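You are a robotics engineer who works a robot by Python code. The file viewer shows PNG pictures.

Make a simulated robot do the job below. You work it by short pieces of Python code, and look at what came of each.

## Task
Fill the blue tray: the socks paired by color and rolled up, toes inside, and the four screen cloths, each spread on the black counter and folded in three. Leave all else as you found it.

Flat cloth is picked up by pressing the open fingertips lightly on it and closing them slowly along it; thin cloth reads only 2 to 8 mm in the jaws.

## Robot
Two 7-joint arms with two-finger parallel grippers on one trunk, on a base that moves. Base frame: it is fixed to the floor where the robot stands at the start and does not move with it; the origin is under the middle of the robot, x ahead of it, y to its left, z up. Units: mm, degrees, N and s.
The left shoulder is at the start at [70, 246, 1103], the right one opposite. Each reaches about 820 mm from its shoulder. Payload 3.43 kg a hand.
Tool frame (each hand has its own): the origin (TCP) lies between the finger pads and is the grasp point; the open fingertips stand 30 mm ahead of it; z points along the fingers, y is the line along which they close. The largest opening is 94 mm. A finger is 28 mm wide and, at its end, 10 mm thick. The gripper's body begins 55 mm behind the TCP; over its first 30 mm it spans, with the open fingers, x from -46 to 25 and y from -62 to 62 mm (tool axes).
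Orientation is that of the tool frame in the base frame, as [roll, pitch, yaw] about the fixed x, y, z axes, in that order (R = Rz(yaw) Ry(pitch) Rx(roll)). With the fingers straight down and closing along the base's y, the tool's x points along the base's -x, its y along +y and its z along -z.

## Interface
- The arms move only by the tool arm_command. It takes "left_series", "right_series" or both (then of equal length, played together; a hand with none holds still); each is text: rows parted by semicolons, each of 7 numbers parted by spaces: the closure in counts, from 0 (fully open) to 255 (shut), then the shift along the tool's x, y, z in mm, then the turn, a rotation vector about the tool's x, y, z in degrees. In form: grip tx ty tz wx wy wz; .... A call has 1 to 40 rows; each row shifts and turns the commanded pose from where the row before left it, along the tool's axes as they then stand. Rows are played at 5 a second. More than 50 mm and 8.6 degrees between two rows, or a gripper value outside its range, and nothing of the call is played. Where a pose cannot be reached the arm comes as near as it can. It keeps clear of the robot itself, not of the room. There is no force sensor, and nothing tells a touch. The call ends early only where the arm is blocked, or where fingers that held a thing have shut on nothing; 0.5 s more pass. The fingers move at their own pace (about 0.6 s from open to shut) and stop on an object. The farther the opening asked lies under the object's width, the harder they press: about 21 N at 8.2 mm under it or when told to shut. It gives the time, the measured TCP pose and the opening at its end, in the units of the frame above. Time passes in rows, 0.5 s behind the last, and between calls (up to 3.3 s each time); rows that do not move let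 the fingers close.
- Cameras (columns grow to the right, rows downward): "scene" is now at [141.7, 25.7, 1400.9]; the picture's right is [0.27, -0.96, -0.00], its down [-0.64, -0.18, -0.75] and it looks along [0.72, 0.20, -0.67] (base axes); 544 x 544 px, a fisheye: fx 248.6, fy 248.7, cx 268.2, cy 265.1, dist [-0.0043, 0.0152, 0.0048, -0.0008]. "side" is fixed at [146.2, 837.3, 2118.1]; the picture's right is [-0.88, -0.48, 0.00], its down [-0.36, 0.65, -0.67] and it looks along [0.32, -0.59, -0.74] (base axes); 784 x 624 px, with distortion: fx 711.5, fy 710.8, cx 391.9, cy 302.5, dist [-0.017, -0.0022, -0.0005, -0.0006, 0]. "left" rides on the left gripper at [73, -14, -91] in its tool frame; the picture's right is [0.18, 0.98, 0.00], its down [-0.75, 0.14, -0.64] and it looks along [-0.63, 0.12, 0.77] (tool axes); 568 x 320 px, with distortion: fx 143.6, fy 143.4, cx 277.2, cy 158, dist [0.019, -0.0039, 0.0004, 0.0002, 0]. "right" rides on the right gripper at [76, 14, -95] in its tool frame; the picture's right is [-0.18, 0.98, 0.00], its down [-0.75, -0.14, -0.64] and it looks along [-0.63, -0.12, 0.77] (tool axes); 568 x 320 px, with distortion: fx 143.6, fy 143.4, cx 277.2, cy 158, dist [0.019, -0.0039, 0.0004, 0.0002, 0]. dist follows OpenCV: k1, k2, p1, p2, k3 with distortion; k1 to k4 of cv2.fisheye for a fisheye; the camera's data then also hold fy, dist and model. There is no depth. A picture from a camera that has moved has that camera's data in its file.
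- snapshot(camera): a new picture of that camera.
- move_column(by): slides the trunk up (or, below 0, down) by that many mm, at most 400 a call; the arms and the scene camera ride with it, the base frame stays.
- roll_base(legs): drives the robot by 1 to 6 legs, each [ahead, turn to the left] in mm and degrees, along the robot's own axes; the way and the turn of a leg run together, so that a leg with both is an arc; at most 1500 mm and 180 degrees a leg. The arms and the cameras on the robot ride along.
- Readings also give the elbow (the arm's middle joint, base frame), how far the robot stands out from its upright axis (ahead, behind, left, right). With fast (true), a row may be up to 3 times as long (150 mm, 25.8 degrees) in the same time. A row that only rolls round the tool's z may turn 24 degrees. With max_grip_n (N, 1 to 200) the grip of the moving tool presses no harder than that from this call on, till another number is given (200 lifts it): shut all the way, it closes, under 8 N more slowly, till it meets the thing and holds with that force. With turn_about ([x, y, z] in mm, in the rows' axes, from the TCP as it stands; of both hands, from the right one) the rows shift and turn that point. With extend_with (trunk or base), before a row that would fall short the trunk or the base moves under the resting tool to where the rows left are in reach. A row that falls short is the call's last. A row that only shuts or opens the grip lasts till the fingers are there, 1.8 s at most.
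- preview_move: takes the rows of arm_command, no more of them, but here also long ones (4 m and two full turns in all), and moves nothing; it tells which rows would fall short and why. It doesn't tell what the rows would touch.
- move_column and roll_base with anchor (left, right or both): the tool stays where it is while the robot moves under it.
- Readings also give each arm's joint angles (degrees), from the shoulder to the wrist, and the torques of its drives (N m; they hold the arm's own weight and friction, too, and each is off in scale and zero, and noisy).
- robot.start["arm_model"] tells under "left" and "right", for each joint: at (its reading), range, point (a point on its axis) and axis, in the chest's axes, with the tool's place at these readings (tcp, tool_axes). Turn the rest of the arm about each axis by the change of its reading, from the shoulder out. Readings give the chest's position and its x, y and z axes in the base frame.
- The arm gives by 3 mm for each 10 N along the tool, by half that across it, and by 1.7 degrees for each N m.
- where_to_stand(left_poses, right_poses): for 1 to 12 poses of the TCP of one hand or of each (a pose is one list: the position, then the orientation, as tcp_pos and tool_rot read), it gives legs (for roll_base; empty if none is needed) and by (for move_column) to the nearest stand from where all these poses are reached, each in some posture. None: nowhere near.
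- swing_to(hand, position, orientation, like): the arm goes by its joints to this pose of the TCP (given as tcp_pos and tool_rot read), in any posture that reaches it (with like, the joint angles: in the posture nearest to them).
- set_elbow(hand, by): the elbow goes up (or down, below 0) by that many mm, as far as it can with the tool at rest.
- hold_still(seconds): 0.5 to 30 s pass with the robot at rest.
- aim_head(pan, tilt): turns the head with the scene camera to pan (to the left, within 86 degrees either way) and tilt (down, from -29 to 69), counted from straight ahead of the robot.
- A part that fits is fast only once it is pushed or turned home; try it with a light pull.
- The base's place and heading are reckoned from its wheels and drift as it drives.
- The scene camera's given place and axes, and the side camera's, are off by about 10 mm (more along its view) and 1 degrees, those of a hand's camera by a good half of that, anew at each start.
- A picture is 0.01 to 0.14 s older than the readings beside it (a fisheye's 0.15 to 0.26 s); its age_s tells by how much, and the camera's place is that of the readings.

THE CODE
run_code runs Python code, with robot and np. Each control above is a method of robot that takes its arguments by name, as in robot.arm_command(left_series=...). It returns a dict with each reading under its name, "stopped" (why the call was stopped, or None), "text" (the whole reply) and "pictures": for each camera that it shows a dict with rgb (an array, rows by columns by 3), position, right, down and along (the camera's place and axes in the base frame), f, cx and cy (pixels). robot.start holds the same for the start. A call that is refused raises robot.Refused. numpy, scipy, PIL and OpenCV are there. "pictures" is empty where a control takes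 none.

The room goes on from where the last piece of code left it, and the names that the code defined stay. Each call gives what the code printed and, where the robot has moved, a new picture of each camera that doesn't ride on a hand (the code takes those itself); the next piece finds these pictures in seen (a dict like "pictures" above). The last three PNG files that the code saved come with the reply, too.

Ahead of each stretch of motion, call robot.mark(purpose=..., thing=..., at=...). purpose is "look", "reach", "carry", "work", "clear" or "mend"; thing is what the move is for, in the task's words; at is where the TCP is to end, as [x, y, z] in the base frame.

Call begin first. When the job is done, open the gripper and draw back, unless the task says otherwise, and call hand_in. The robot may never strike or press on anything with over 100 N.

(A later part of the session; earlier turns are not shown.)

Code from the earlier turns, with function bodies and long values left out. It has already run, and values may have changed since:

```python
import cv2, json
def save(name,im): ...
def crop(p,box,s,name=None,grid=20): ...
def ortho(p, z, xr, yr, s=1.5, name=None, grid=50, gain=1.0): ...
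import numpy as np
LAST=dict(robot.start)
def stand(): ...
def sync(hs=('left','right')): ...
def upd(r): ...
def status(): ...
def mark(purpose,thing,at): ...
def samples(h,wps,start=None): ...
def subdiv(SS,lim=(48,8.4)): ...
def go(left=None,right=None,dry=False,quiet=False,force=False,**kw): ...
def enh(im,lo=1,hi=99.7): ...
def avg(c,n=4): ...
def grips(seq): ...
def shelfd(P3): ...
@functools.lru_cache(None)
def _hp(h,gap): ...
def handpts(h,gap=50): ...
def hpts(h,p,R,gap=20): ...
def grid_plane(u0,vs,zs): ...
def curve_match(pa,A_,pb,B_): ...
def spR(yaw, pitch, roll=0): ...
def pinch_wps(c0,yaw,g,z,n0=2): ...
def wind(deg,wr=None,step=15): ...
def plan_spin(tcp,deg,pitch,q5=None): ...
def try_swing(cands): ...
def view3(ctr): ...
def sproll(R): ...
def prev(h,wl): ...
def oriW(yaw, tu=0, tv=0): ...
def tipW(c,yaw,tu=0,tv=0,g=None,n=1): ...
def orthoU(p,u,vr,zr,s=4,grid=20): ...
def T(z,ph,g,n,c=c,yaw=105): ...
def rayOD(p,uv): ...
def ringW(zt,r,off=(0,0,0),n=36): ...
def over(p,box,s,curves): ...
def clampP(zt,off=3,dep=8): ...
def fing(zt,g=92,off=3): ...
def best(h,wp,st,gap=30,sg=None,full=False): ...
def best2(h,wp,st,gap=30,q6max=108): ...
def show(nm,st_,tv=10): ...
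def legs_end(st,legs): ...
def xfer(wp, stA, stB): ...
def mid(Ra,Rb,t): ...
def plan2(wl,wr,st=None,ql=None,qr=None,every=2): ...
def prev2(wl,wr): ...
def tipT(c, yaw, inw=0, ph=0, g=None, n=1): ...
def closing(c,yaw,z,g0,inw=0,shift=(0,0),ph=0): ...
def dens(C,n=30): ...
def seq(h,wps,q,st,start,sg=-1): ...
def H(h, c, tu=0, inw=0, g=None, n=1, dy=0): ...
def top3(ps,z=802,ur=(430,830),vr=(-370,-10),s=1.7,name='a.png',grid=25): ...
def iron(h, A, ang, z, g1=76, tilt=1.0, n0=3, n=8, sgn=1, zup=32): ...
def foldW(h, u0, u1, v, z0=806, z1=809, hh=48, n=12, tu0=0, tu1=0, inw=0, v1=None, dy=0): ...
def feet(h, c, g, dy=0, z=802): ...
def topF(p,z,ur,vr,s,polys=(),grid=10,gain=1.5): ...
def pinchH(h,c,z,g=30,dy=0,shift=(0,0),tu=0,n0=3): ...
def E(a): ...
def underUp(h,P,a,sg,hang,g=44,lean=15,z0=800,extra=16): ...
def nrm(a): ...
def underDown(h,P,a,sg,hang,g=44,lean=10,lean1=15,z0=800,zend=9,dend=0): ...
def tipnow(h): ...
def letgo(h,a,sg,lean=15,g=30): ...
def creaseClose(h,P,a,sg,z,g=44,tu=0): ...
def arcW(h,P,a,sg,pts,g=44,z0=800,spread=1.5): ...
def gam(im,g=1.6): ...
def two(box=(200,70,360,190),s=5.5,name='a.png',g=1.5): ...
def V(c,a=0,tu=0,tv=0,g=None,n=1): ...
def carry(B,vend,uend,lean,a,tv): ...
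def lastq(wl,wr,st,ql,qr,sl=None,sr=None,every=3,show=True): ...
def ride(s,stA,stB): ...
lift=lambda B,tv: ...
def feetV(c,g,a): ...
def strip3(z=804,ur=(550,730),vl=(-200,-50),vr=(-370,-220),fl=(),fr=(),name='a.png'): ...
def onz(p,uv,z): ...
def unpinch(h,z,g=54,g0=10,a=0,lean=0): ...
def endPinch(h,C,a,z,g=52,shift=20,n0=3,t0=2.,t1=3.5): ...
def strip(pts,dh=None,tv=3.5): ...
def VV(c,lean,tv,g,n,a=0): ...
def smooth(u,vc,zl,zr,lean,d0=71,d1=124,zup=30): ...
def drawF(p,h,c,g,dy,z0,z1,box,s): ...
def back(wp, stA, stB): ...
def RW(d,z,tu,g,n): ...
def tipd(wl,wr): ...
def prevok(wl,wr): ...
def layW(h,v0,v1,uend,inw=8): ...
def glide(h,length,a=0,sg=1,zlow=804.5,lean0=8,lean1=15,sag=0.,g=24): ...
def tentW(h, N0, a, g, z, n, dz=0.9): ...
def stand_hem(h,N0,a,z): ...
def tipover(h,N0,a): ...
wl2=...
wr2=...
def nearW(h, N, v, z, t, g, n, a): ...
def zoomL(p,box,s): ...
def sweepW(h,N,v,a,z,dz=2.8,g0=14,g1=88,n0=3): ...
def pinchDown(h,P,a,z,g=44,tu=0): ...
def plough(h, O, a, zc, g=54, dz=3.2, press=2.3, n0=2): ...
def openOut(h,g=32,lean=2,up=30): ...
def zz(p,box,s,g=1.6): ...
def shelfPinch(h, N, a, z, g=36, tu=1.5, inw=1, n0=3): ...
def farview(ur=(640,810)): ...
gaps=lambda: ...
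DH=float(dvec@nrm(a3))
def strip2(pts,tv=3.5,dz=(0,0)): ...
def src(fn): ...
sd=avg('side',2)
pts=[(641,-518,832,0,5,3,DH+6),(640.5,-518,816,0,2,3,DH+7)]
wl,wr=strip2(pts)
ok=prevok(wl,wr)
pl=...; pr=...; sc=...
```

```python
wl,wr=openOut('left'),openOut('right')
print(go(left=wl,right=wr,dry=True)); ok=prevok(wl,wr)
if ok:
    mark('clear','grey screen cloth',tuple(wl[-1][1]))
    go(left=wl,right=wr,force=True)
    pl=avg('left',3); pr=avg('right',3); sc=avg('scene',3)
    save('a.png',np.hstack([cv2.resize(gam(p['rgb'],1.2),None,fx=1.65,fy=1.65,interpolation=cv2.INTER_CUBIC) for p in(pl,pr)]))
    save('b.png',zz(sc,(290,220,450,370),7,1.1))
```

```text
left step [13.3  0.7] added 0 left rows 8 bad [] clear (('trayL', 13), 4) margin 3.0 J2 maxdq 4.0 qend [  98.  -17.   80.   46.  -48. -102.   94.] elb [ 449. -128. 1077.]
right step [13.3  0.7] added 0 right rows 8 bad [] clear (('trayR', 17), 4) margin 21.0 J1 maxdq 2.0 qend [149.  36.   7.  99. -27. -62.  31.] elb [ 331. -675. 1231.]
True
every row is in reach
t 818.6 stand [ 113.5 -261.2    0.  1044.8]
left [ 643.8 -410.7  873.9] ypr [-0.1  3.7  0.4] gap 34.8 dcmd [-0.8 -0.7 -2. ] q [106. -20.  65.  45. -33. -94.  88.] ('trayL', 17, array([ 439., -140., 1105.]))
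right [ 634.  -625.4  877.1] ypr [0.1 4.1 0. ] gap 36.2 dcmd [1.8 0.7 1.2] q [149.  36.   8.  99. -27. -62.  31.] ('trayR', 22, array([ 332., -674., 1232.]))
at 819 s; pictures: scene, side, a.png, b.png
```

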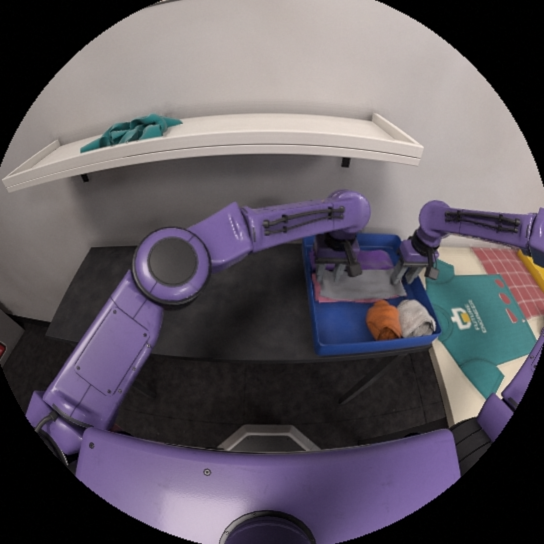

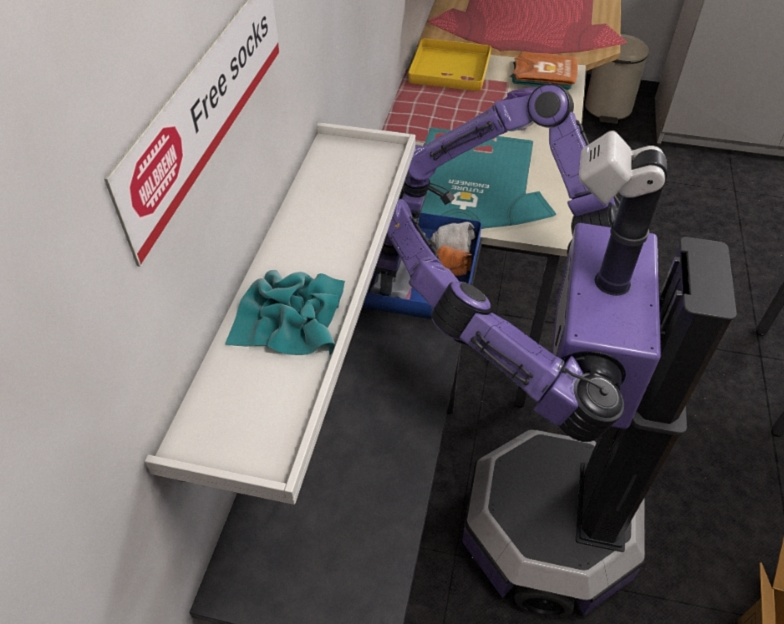

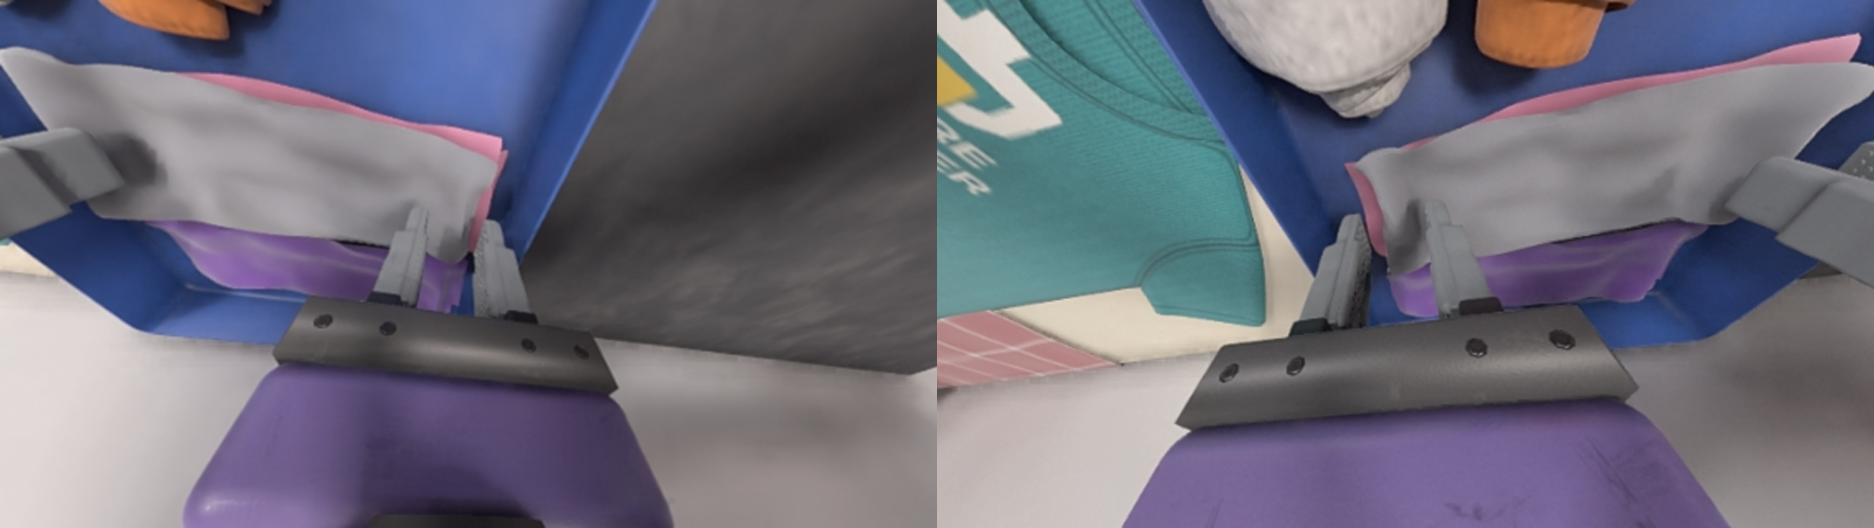

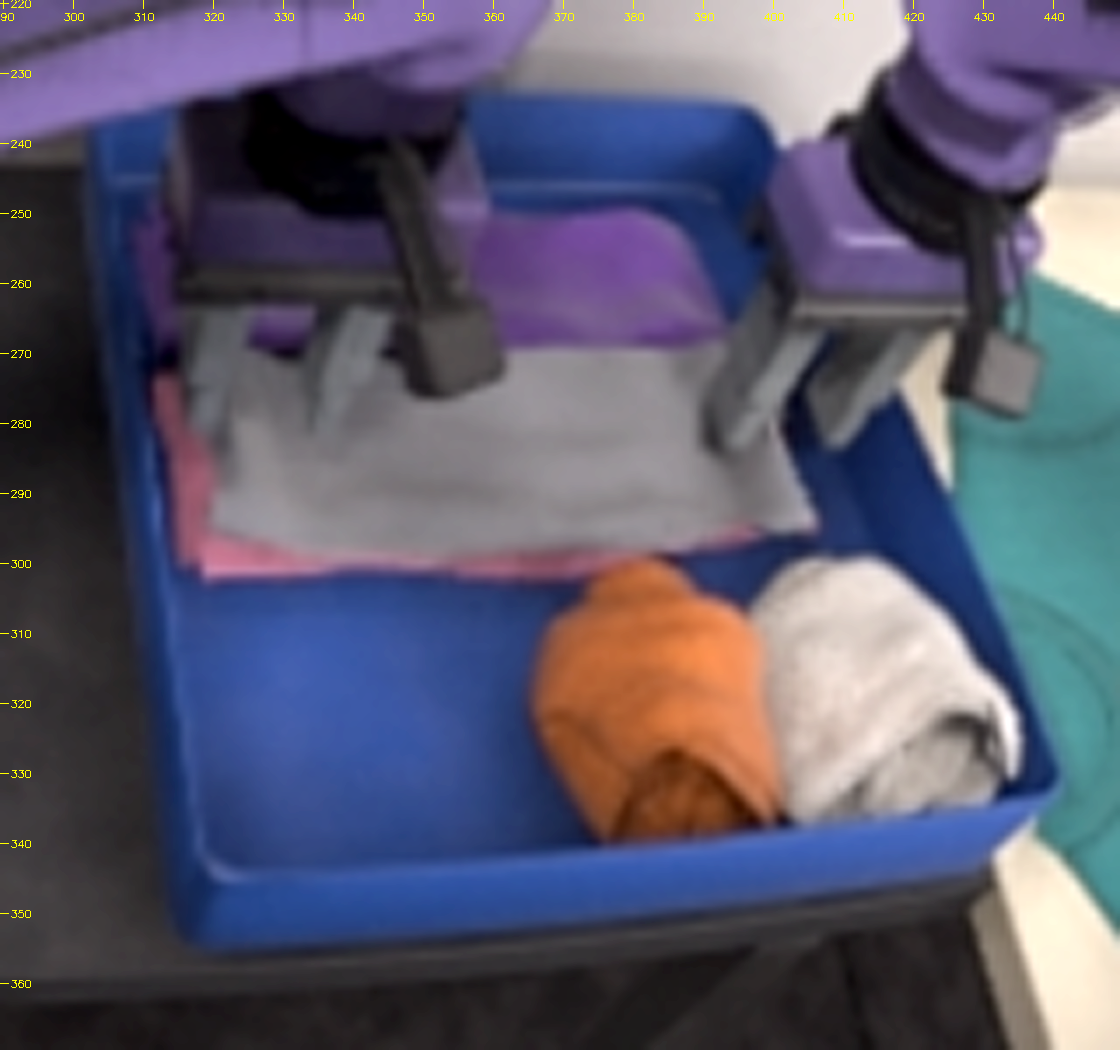

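```python
sd=avg('side',10)
save('a.png',gam(enh(crop(sd,(215,255,365,370),9),.5,99.9),1.3))
save('b.png',gam(ortho(sd,1203,(600,850),(-120,160),s=4.2,grid=25),1.2))
wl=[V((628,-408,880),0,9,0,36,3),V((585,-350,905),-18,10,0,36,4),V((525,-225,960),-55,5,-4,36,6),H('left',(500,-75,1042),0,8,36,6,-10)]
wr=[V((630,-622,884),0,9,0,36,3),V((590,-565,915),18,10,0,36,4),V((535,-410,965),50,5,4,36,6),H('right',(517,-228,1042),0,8,36,6,-10)]
print(go(left=wl,right=wr,dry=True)); ok=prevok(wl,wr)
Q=lambda:(np.array(LAST['left_joint angles']),np.array(LAST['right_joint angles']))
ql,qr,sl,sr=lastq(wl,wr,stand(),*Q())
print(sl,sr)
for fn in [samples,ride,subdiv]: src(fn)
```

```text
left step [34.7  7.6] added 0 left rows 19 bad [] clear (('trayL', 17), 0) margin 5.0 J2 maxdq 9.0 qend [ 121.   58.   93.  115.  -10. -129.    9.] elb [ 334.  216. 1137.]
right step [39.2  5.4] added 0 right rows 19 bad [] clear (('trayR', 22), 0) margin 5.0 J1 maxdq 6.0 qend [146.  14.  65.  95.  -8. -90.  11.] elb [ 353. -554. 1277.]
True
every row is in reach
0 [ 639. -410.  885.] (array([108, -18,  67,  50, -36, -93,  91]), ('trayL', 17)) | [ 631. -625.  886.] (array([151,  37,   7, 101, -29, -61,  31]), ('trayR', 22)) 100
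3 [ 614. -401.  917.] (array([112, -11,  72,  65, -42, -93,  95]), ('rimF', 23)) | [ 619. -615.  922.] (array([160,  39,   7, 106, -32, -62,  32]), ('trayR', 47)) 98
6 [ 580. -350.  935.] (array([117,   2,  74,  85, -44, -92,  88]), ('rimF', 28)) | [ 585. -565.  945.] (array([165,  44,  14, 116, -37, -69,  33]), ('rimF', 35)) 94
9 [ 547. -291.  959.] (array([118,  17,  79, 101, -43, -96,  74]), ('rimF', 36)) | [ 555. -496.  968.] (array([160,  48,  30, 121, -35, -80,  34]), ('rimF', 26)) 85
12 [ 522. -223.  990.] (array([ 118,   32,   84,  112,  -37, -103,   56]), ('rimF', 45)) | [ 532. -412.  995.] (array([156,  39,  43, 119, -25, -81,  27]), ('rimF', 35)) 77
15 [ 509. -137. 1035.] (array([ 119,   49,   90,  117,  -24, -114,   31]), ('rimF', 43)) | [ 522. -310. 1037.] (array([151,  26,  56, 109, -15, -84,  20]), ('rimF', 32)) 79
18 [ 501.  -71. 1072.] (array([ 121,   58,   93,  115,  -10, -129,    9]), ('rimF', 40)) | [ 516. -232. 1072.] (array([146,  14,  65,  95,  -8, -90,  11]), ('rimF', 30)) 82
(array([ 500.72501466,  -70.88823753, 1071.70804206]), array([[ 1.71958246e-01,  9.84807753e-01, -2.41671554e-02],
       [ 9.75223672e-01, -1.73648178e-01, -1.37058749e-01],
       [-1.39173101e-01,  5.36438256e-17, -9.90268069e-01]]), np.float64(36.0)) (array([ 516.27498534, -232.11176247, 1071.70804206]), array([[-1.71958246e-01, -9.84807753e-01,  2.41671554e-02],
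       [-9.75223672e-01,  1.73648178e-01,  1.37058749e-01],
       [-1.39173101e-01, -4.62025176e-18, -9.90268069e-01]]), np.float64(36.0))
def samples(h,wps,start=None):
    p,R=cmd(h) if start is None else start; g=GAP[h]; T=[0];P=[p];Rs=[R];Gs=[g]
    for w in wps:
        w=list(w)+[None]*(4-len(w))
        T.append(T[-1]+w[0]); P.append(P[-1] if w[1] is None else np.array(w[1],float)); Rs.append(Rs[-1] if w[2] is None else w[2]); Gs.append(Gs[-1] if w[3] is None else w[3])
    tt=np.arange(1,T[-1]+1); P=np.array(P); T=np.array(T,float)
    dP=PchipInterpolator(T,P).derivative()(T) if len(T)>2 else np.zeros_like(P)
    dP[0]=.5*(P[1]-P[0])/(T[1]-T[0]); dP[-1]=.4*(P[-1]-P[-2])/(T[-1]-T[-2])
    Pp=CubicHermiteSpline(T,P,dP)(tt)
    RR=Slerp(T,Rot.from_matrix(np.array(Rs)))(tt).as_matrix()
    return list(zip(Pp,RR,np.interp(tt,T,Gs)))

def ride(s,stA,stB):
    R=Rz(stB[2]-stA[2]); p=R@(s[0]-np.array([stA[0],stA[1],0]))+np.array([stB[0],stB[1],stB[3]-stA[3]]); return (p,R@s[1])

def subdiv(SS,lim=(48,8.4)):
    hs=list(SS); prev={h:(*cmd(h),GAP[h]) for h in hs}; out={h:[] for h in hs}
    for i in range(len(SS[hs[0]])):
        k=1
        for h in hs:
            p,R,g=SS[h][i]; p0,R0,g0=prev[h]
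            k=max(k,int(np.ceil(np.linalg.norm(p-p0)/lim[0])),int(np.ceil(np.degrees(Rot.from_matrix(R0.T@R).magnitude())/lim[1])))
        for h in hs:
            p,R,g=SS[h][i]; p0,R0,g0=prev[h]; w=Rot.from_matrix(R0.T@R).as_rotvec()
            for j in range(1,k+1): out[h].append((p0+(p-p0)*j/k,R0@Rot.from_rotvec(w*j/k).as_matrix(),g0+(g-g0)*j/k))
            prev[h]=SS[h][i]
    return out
at 819 s; pictures: scene, side, a.png, b.png
```

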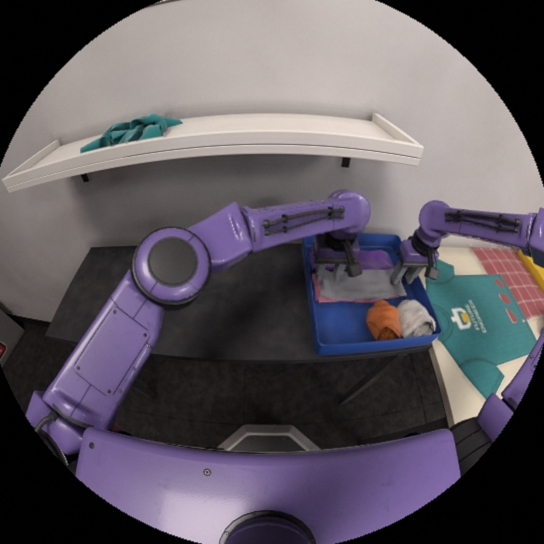

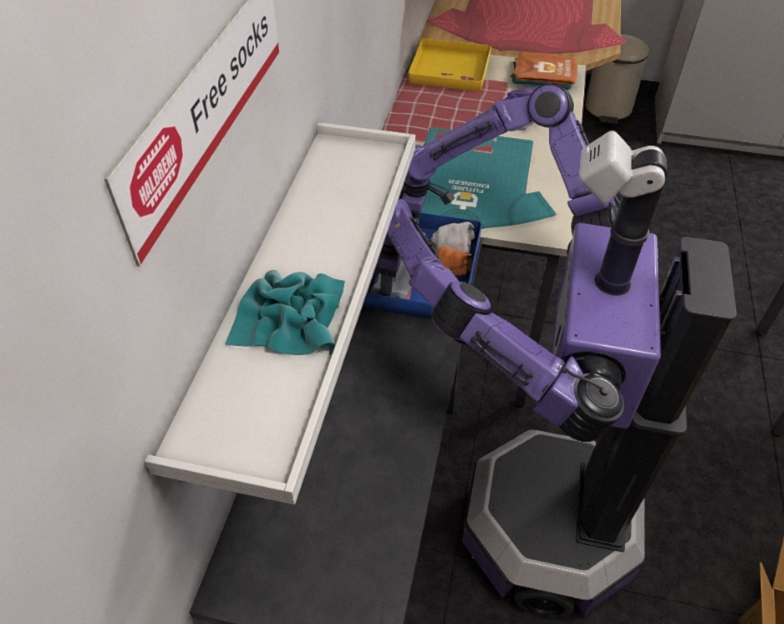

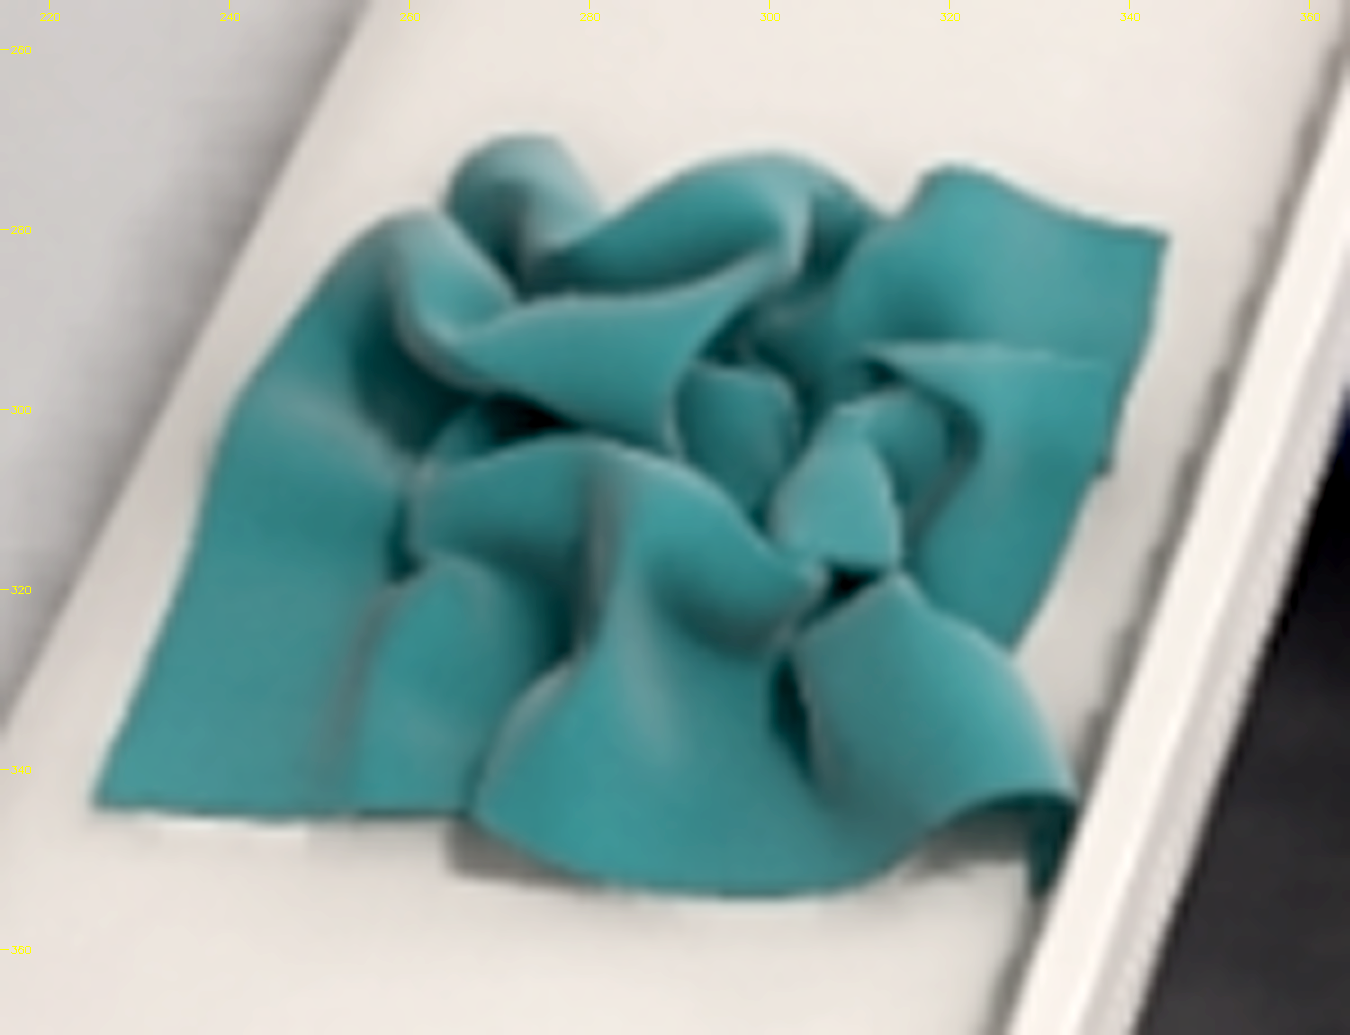

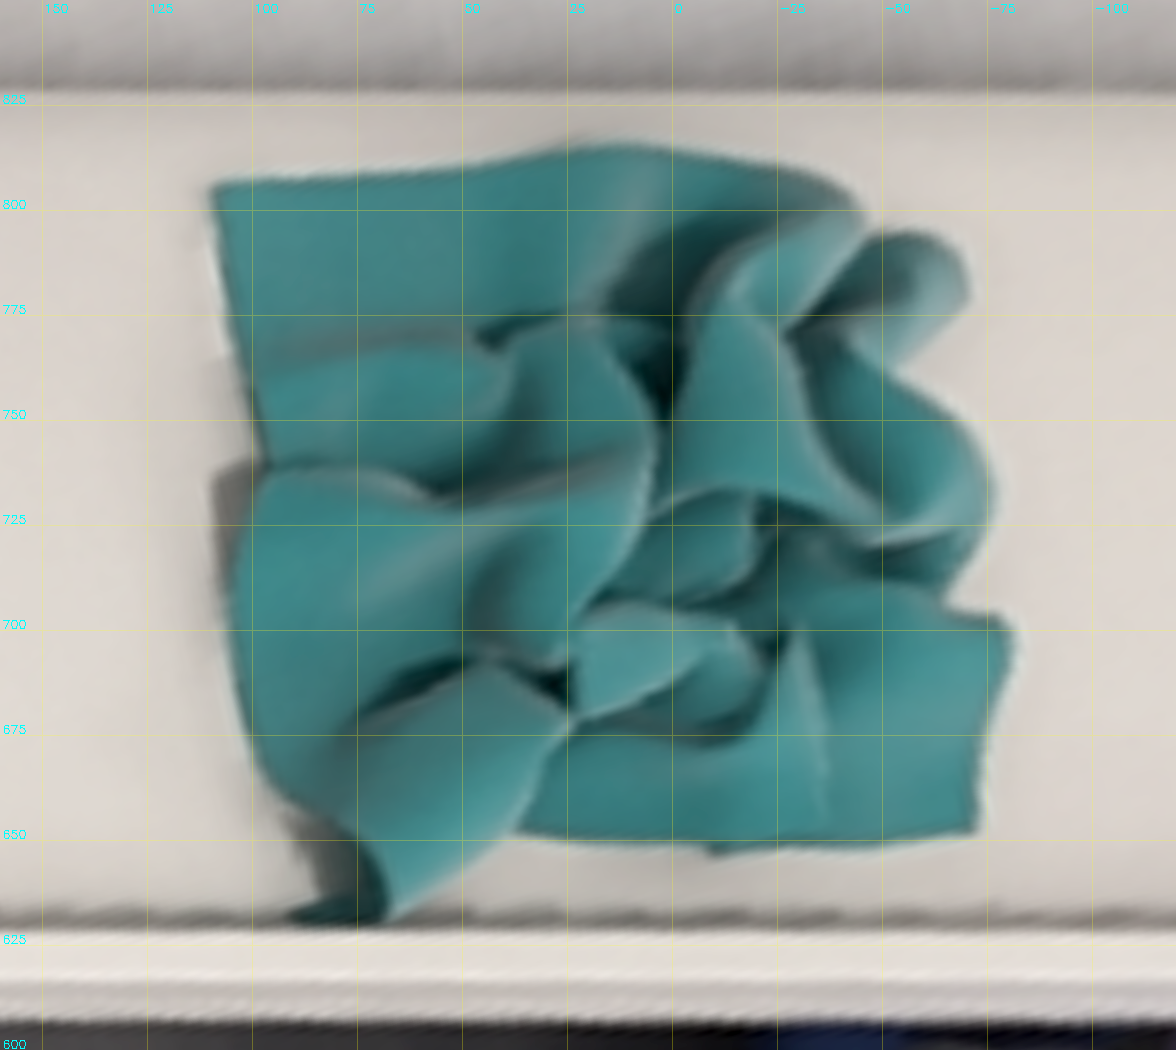

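```python
wl=[V((628,-408,880),0,9,0,36,3),V((585,-350,905),-18,10,0,36,4),V((528,-230,960),-58,5,-4,36,6),H('left',(512,-110,1042),0,8,36,6,-14)]
wr=[V((630,-622,884),0,9,0,36,3),V((590,-565,915),16,10,0,36,4),V((535,-420,965),48,5,4,36,6),H('right',(519,-262,1042),0,8,36,6,-14)]
ql,qr,sl,sr=lastq(wl,wr,stand(),*Q(),show=False)
st=stand()
for th in (16,20,24):
    sB=list(legs_end(st,[[0,th]])); sB[3]+=210; sB=np.array(sB)
    l0=ride(sl,st,sB); r0=ride(sr,st,sB); print('TH',th,l0[0].round(),r0[0].round())
    wl2=[H('left',(550,58,1256),0,8,36,4),H('left',(618,82,1252),0,8,36,3),H('left',(690,85,1200),0,0,0,4),H('left',(655,62,1199),2,1,42,4,24),H('left',(610,66,1262),2,5,0,4,6),H('left',(500,70,1262),-4,8,0,5,8)]
    wr2=[H('right',(560,-86,1256),0,8,36,4),H('right',(618,-68,1252),0,8,36,3),H('right',(668,-60,1201),1.5,1,36,4),H('right',(682,-60,1203),3,1,0,4),H('right',(620,-110,1262),2,5,0,4,-1),H('right',(520,-140,1262),-4,8,0,5,8)]
    _=lastq(wl2,wr2,sB,ql,qr,l0,r0,every=4)
```

```text
TH 16 [ 455.   -2. 1282.] [ 504. -154. 1282.]
Traceback (most recent call last):
  File "code371", line 10, in <module>
    _=lastq(wl2,wr2,sB,ql,qr,l0,r0,every=4)
  File "code259", line 7, in lastq
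    print(i,s1[0].round(),None if a is None else (a[0].round().astype(int),clear('left',a[0],st,max(s1[2],5))[:2]),'|',s2[0].round(),None if b is None else (b[0].round().astype(int),clear('right',b[0],st,max(s2[2],5))[:2]),armdist(a[0],b[0],st,s1[2],s2[2]) if a and b else '')
                                                                                                                                                                                                                               ~~~~~~~^^^^^^^^^^^^^^^^^^^^^^^^^^
  File "code63", line 12, in armdist
    A_,ra=spheres('left',ql,st,gl); B_,rb=spheres('right',qr,st,gr)
          ~~~~~~~^^^^^^^^^^^^^^^^^
  File "code63", line 3, in spheres
    st=st or stand(); t,T,Ps=fkW(h,q,st); S=[];r=[]
       ^^^^^^^^^^^^^
ValueError: The truth value of an array with more than one element is ambiguous. Use a.any() or a.all()
at 819 s; pictures: none, as the robot has not moved
```

```python
for th in (16,20,24):
    sB=list(legs_end(st,[[0,th]])); sB[3]+=210; sB=tuple(sB)
    l0=ride(sl,st,sB); r0=ride(sr,st,sB); print('TH',th,l0[0].round(),r0[0].round())
    _=lastq(wl2,wr2,sB,ql,qr,l0,r0,every=4)
```

```text
TH 16 [ 455.   -2. 1282.] [ 504. -154. 1282.]
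0 [ 472.   11. 1283.] (array([ 117,   50,   95,  107,  -13, -129,    5]), ('rimF', 114)) | [ 513. -141. 1283.] (array([146,  18,  64,  96, -10, -91,  14]), ('rimF', 75)) 79
4 [ 573.   73. 1285.] (array([ 111,   39,   96,   79,  -17, -138,   -8]), ('rimF', 36)) | [ 579.  -83. 1285.] (array([137,   5,  62,  72,  -7, -97,  10]), ('rimF', 36)) 82
8 [ 664.   86. 1255.] (array([ 106,   21,   97,   49,  -30, -138,  -23]), ('rimF', 25)) | [ 648.  -64. 1255.] (array([ 126,   -6,   58,   48,   -6, -106,    4]), ('rimF', 6)) 63
12 [ 677.   73. 1229.] (array([ 104,   19,   94,   51,  -37, -132,  -14]), ('shelf', 9)) | [ 676.  -61. 1231.] (array([ 119,  -12,   57,   35,   -8, -112,    3]), ('shelf', 11)) 22
16 [ 634.   65. 1260.] (array([ 107,   29,   96,   67,  -30, -134,   -1]), ('rimF', 11)) | [ 658.  -82. 1263.] (array([ 127,   -3,   59,   50,   -8, -108,    5]), ('rimF', 29)) 51
20 [ 565.   71. 1292.] (array([ 111,   40,   97,   81,  -16, -141,    2]), ('rimF', 54)) | [ 576. -129. 1292.] (array([ 139,   12,   63,   80,   -7, -100,    9]), ('rimF', 47)) 119
23 [ 501.   74. 1292.] (array([ 117,   50,   92,   94,   -7, -139,    7]), ('rimF', 105)) | [ 523. -144. 1292.] (array([141,  19,  67,  91,  -6, -99,   9]), ('rimF', 85)) 145
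TH 20 [ 436.   21. 1282.] [ 495. -127. 1282.]
0 [ 457.   29. 1283.] (array([ 114,   49,   98,  106,  -13, -131,    6]), ('rimF', 128)) | [ 507. -120. 1283.] (array([145,  20,  65,  97, -11, -92,  16]), ('rimF', 81)) 79
4 [ 574.   72. 1285.] (array([ 110,   32,   96,   73,  -18, -138,  -11]), ('rimF', 36)) | [ 580.  -83. 1285.] (array([137,  11,  63,  77, -10, -97,  13]), ('rimF', 36)) 81
8 [ 664.   86. 1255.] (array([ 106,   11,   97,   38,  -31, -138,  -28]), ('rimF', 25)) | [ 648.  -64. 1255.] (array([ 126,    3,   62,   57,  -12, -105,    9]), ('rimF', 6)) 63
12 [ 677.   73. 1229.] (array([ 106,   10,   90,   40,  -35, -129,  -21]), ('shelf', 9)) | [ 676.  -61. 1231.] (array([ 121,   -2,   61,   47,  -14, -109,    7]), ('shelf', 11)) 22
16 [ 634.   65. 1260.] (array([ 111,   21,   90,   60,  -29, -128,   -8]), ('rimF', 11)) | [ 658.  -82. 1263.] (array([ 127,    5,   62,   58,  -14, -107,   10]), ('rimF', 29)) 51
20 [ 565.   71. 1292.] (array([ 115,   33,   91,   76,  -17, -134,   -6]), ('rimF', 54)) | [ 576. -129. 1292.] (array([ 138,   19,   65,   84,  -11, -102,   14]), ('rimF', 47)) 119
23 [ 501.   74. 1292.] (array([ 119,   44,   88,   90,   -9, -135,    0]), ('rimF', 105)) | [ 523. -144. 1292.] (array([ 139,   25,   70,   95,   -9, -101,   15]), ('rimF', 85)) 145
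TH 24 [ 415.   43. 1282.] [ 485. -101. 1282.]
0 [ 441.   46. 1283.] (array([ 115,   47,   97,  105,  -14, -130,    5]), ('rimF', 143)) | [ 498.  -99. 1283.] (array([146,  21,  64,  98, -11, -92,  16]), ('rimF', 88)) 78
4 [ 575.   71. 1285.] (array([ 109,   25,   98,   67,  -19, -138,  -13]), ('rimF', 36)) | [ 580.  -85. 1285.] (array([140,  17,  60,  83, -11, -96,  15]), ('rimF', 36)) 82
8 [ 664.   86. 1255.] (array([ 107,   -5,   97,   15,  -34, -138,  -39]), ('rimF', 25)) | [ 648.  -64. 1255.] (array([ 130,    9,   59,   64,  -12, -102,   10]), ('rimF', 6)) 63
9 [ 683.   85. 1238.] None | [ 659.  -62. 1238.] (array([ 127,    7,   57,   61,  -13, -103,    8]), ('rimF', 11)) 
10 [ 690.   85. 1230.] None | [ 667.  -61. 1231.] (array([ 126,    5,   57,   58,  -13, -105,    8]), ('shelf', 10)) 
11 [ 686.   81. 1230.] None | [ 672.  -61. 1231.] (array([ 125,    5,   57,   57,  -14, -105,    8]), ('shelf', 10)) 
12 [ 677.   73. 1229.] (array([ 105,   -4,   93,   22,  -39, -131,  -28]), ('shelf', 9)) | [ 676.  -61. 1231.] (array([ 124,    5,   58,   56,  -15, -106,    8]), ('shelf', 11)) 22
16 [ 634.   65. 1260.] (array([ 109,   13,   91,   52,  -30, -129,  -12]), ('rimF', 11)) | [ 658.  -82. 1263.] (array([ 130,   11,   59,   65,  -14, -104,   10]), ('rimF', 29)) 51
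20 [ 565.   71. 1292.] (array([ 115,   26,   91,   70,  -18, -133,  -10]), ('rimF', 54)) | [ 576. -129. 1292.] (array([ 141,   24,   62,   89,  -11, -101,   16]), ('rimF', 47)) 119
23 [ 501.   74. 1292.] (array([ 119,   37,   88,   85,  -10, -133,   -4]), ('rimF', 105)) | [ 523. -144. 1292.] (array([145,  29,  63,  99,  -8, -99,  14]), ('rimF', 85)) 145
at 819 s; pictures: none, as the robot has not moved
```

```python
print([j['range'] for j in robot.start['arm_model']['left']['joints']] if 'joints' in robot.start['arm_model']['left'] else robot.start['arm_model']['left'].keys())
assert go(left=wl,right=wr,dry=True) and prevok(wl,wr)
mark('reach','teal screen cloth',(655,5,1231))
go(left=wl,right=wr)
r=upd(robot.roll_base(legs=[[0,16]])); print(r.get('stopped')); sync(); status()
r=upd(robot.move_column(by=210)); print(r.get('stopped')); sync(); status()
pl0=avg('left');pr0=avg('right');sc0=avg('scene',8); sd=avg('side',4)
save('a.png',np.hstack([cv2.resize(gam(p['rgb'],1.0),None,fx=1.65,fy=1.65,interpolation=cv2.INTER_CUBIC) for p in(pl0,pr0)]))
save('c.png',enh(crop(sc0,(130,120,320,260),7),.5,99.9))
wl=[H('left',(550,55,1256),0,8,36,4),H('left',(618,80,1252),0,8,36,3)]
wr=[H('right',(562,-90,1256),0,8,36,4),H('right',(618,-70,1252),0,8,36,3)]
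print(go(left=wl,right=wr,dry=True)); ok=prevok(wl,wr)
```

```text
dict_keys(['at', 'range', 'point', 'axis', 'slides', 'tcp', 'tool_axes'])
left step [29.3  7.7] added 0 left rows 19 bad [] clear (('trayL', 17), 0) margin 5.0 J2 maxdq 8.0 qend [ 117.   51.   97.  111.  -12. -128.    9.] elb [ 364.  192. 1140.]
right step [34.7  5.4] added 0 right rows 19 bad [] clear (('trayR', 22), 0) margin 5.0 J1 maxdq 6.0 qend [147.  21.  65. 100. -10. -91.  15.] elb [ 348. -585. 1272.]
every row is in reach
t 823.0 stand [ 113.5 -261.2    0.  1045.1]
left [ 514.5 -107.2 1072.3] ypr [-1.043e+02  7.800e+00 -1.000e-01] gap 34.8 dcmd [ 1.5 -1.3  0.6] q [ 122.   51.   91.  110.  -12. -125.    5.] ('rimF', 24, array([ 358.,  191., 1153.]))
right [ 517.2 -264.6 1071.7] ypr [76.4  7.8 -0.2] gap 36.2 dcmd [-0.8  1.5 -0. ] q [150.  19.  61. 100.  -7. -88.  11.] ('rimF', 30, array([ 337., -576., 1283.]))
None
t 824.7 stand [ 113.3 -260.6   16.  1045.1]
left [ 456.2   -3.2 1072. ] ypr [-88.2   7.8  -0.2] gap 34.8 dcmd [0. 0. 0.] q [ 122.   51.   91.  110.  -12. -125.    5.] ('rimF', 91, array([ 224.,  241., 1154.]))
right [ 502.6 -152.9 1071.4] ypr [92.2  7.9 -0.2] gap 36.2 dcmd [0. 0. 0.] q [150.  19.  61. 100.  -8. -88.  11.] ('rimF', 44, array([ 415., -502., 1283.]))
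None
t 828.0 stand [ 113.7 -260.8   16.  1254.9]
left [ 456.4   -3.6 1281.3] ypr [-88.2   7.8  -0.2] gap 34.8 dcmd [0. 0. 0.] q [ 122.   51.   91.  111.  -13. -125.    5.] ('rimF', 129, array([ 225.,  241., 1363.]))
right [ 503.1 -152.9 1280.7] ypr [92.2  7.9 -0.2] gap 36.2 dcmd [0. 0. 0.] q [150.  19.  61. 100.  -8. -88.  11.] ('rimF', 84, array([ 415., -502., 1493.]))
left step [32.8  0.5] added 0 left rows 7 bad [] clear (('rimF', 33), 5) margin 29.0 J6 maxdq 8.0 qend [ 113.   32.   90.   64.  -19. -135.  -19.] elb [ 311.  183. 1356.]
right step [24.3  0.6] added 0 right rows 7 bad [] clear (('rimF', 33), 5) margin 21.0 J1 maxdq 7.0 qend [ 133.    0.   60.   60.   -5. -101.    5.] elb [ 456. -393. 1441.]
True
every row is in reach
at 828 s; pictures: scene, side, a.png, c.png
```

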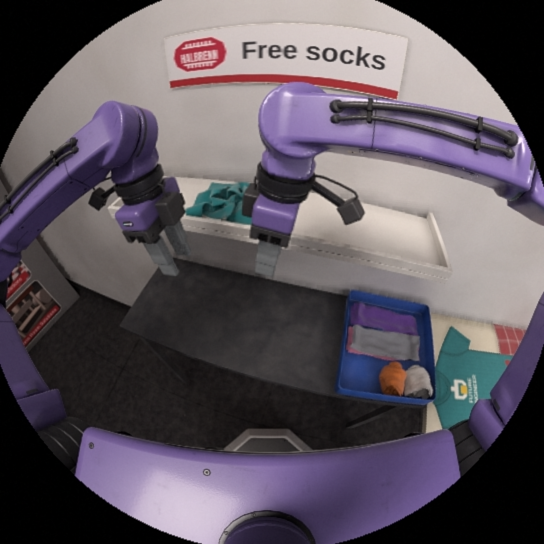

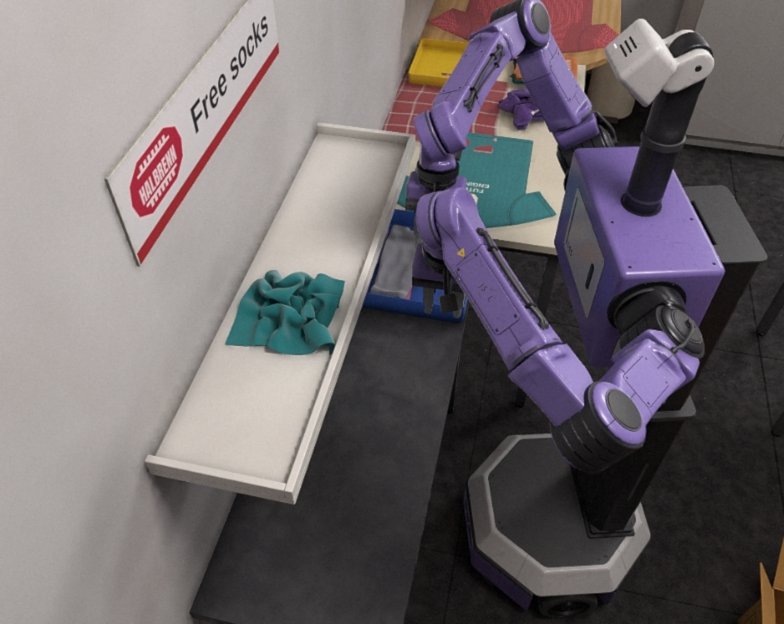

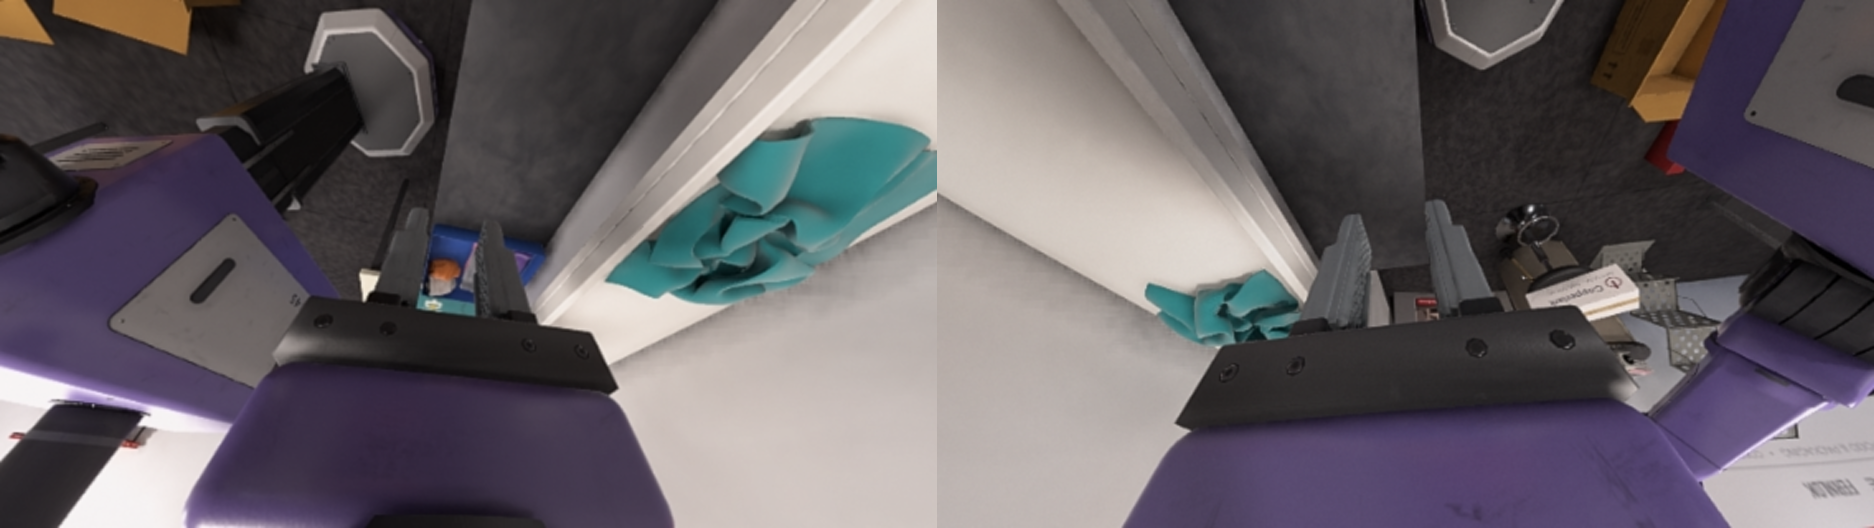

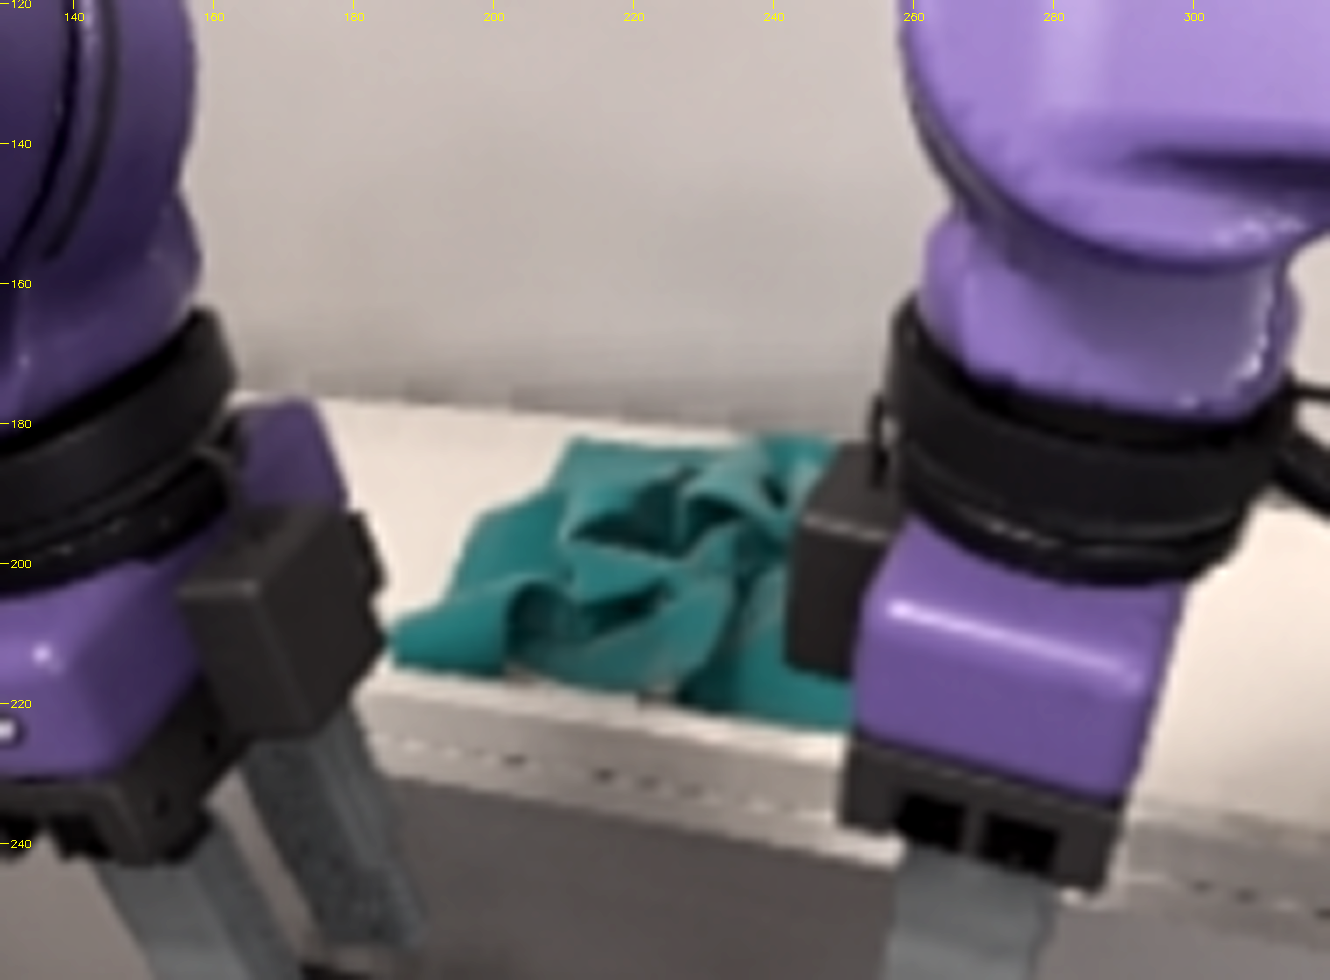

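```python
go(left=wl,right=wr)
pl=avg('left',10);pr=avg('right',10);sc=avg('scene',8)
save('a.png',np.hstack([gam(enh(topF(pl,1202,(600,740),(-10,130),6,gain=1.0),.5,99.5),1.2),gam(enh(topF(pr,1202,(600,740),(-130,10),6,gain=1.0),.5,99.5),1.2)]))
save('b.png',np.hstack([enh(crop(p,(170,50,390,200),4.2),.5,99.9) for p in(pl,pr)]))
save('c.png',zz(pl,(255,92,355,170),13,1.3))
```

```text
t 830.1 stand [ 113.2 -261.    16.  1254.4]
left [ 617.4   84.2 1282.6] ypr [-90.    7.9   0. ] gap 34.8 dcmd [-0.6  0.1  0.9] q [ 112.   32.   91.   64.  -19. -136.  -18.] ('rimF', 34, array([ 311.,  183., 1353.]))
right [ 617.6  -74.7 1282.4] ypr [90.1  8.1  0.2] gap 36.2 dcmd [-0.4 -0.5  0.7] q [ 134.   -0.   58.   60.   -2. -100.    4.] ('rimF', 34, array([ 452., -392., 1444.]))
at 830 s; pictures: scene, side, a.png, b.png, c.png
```

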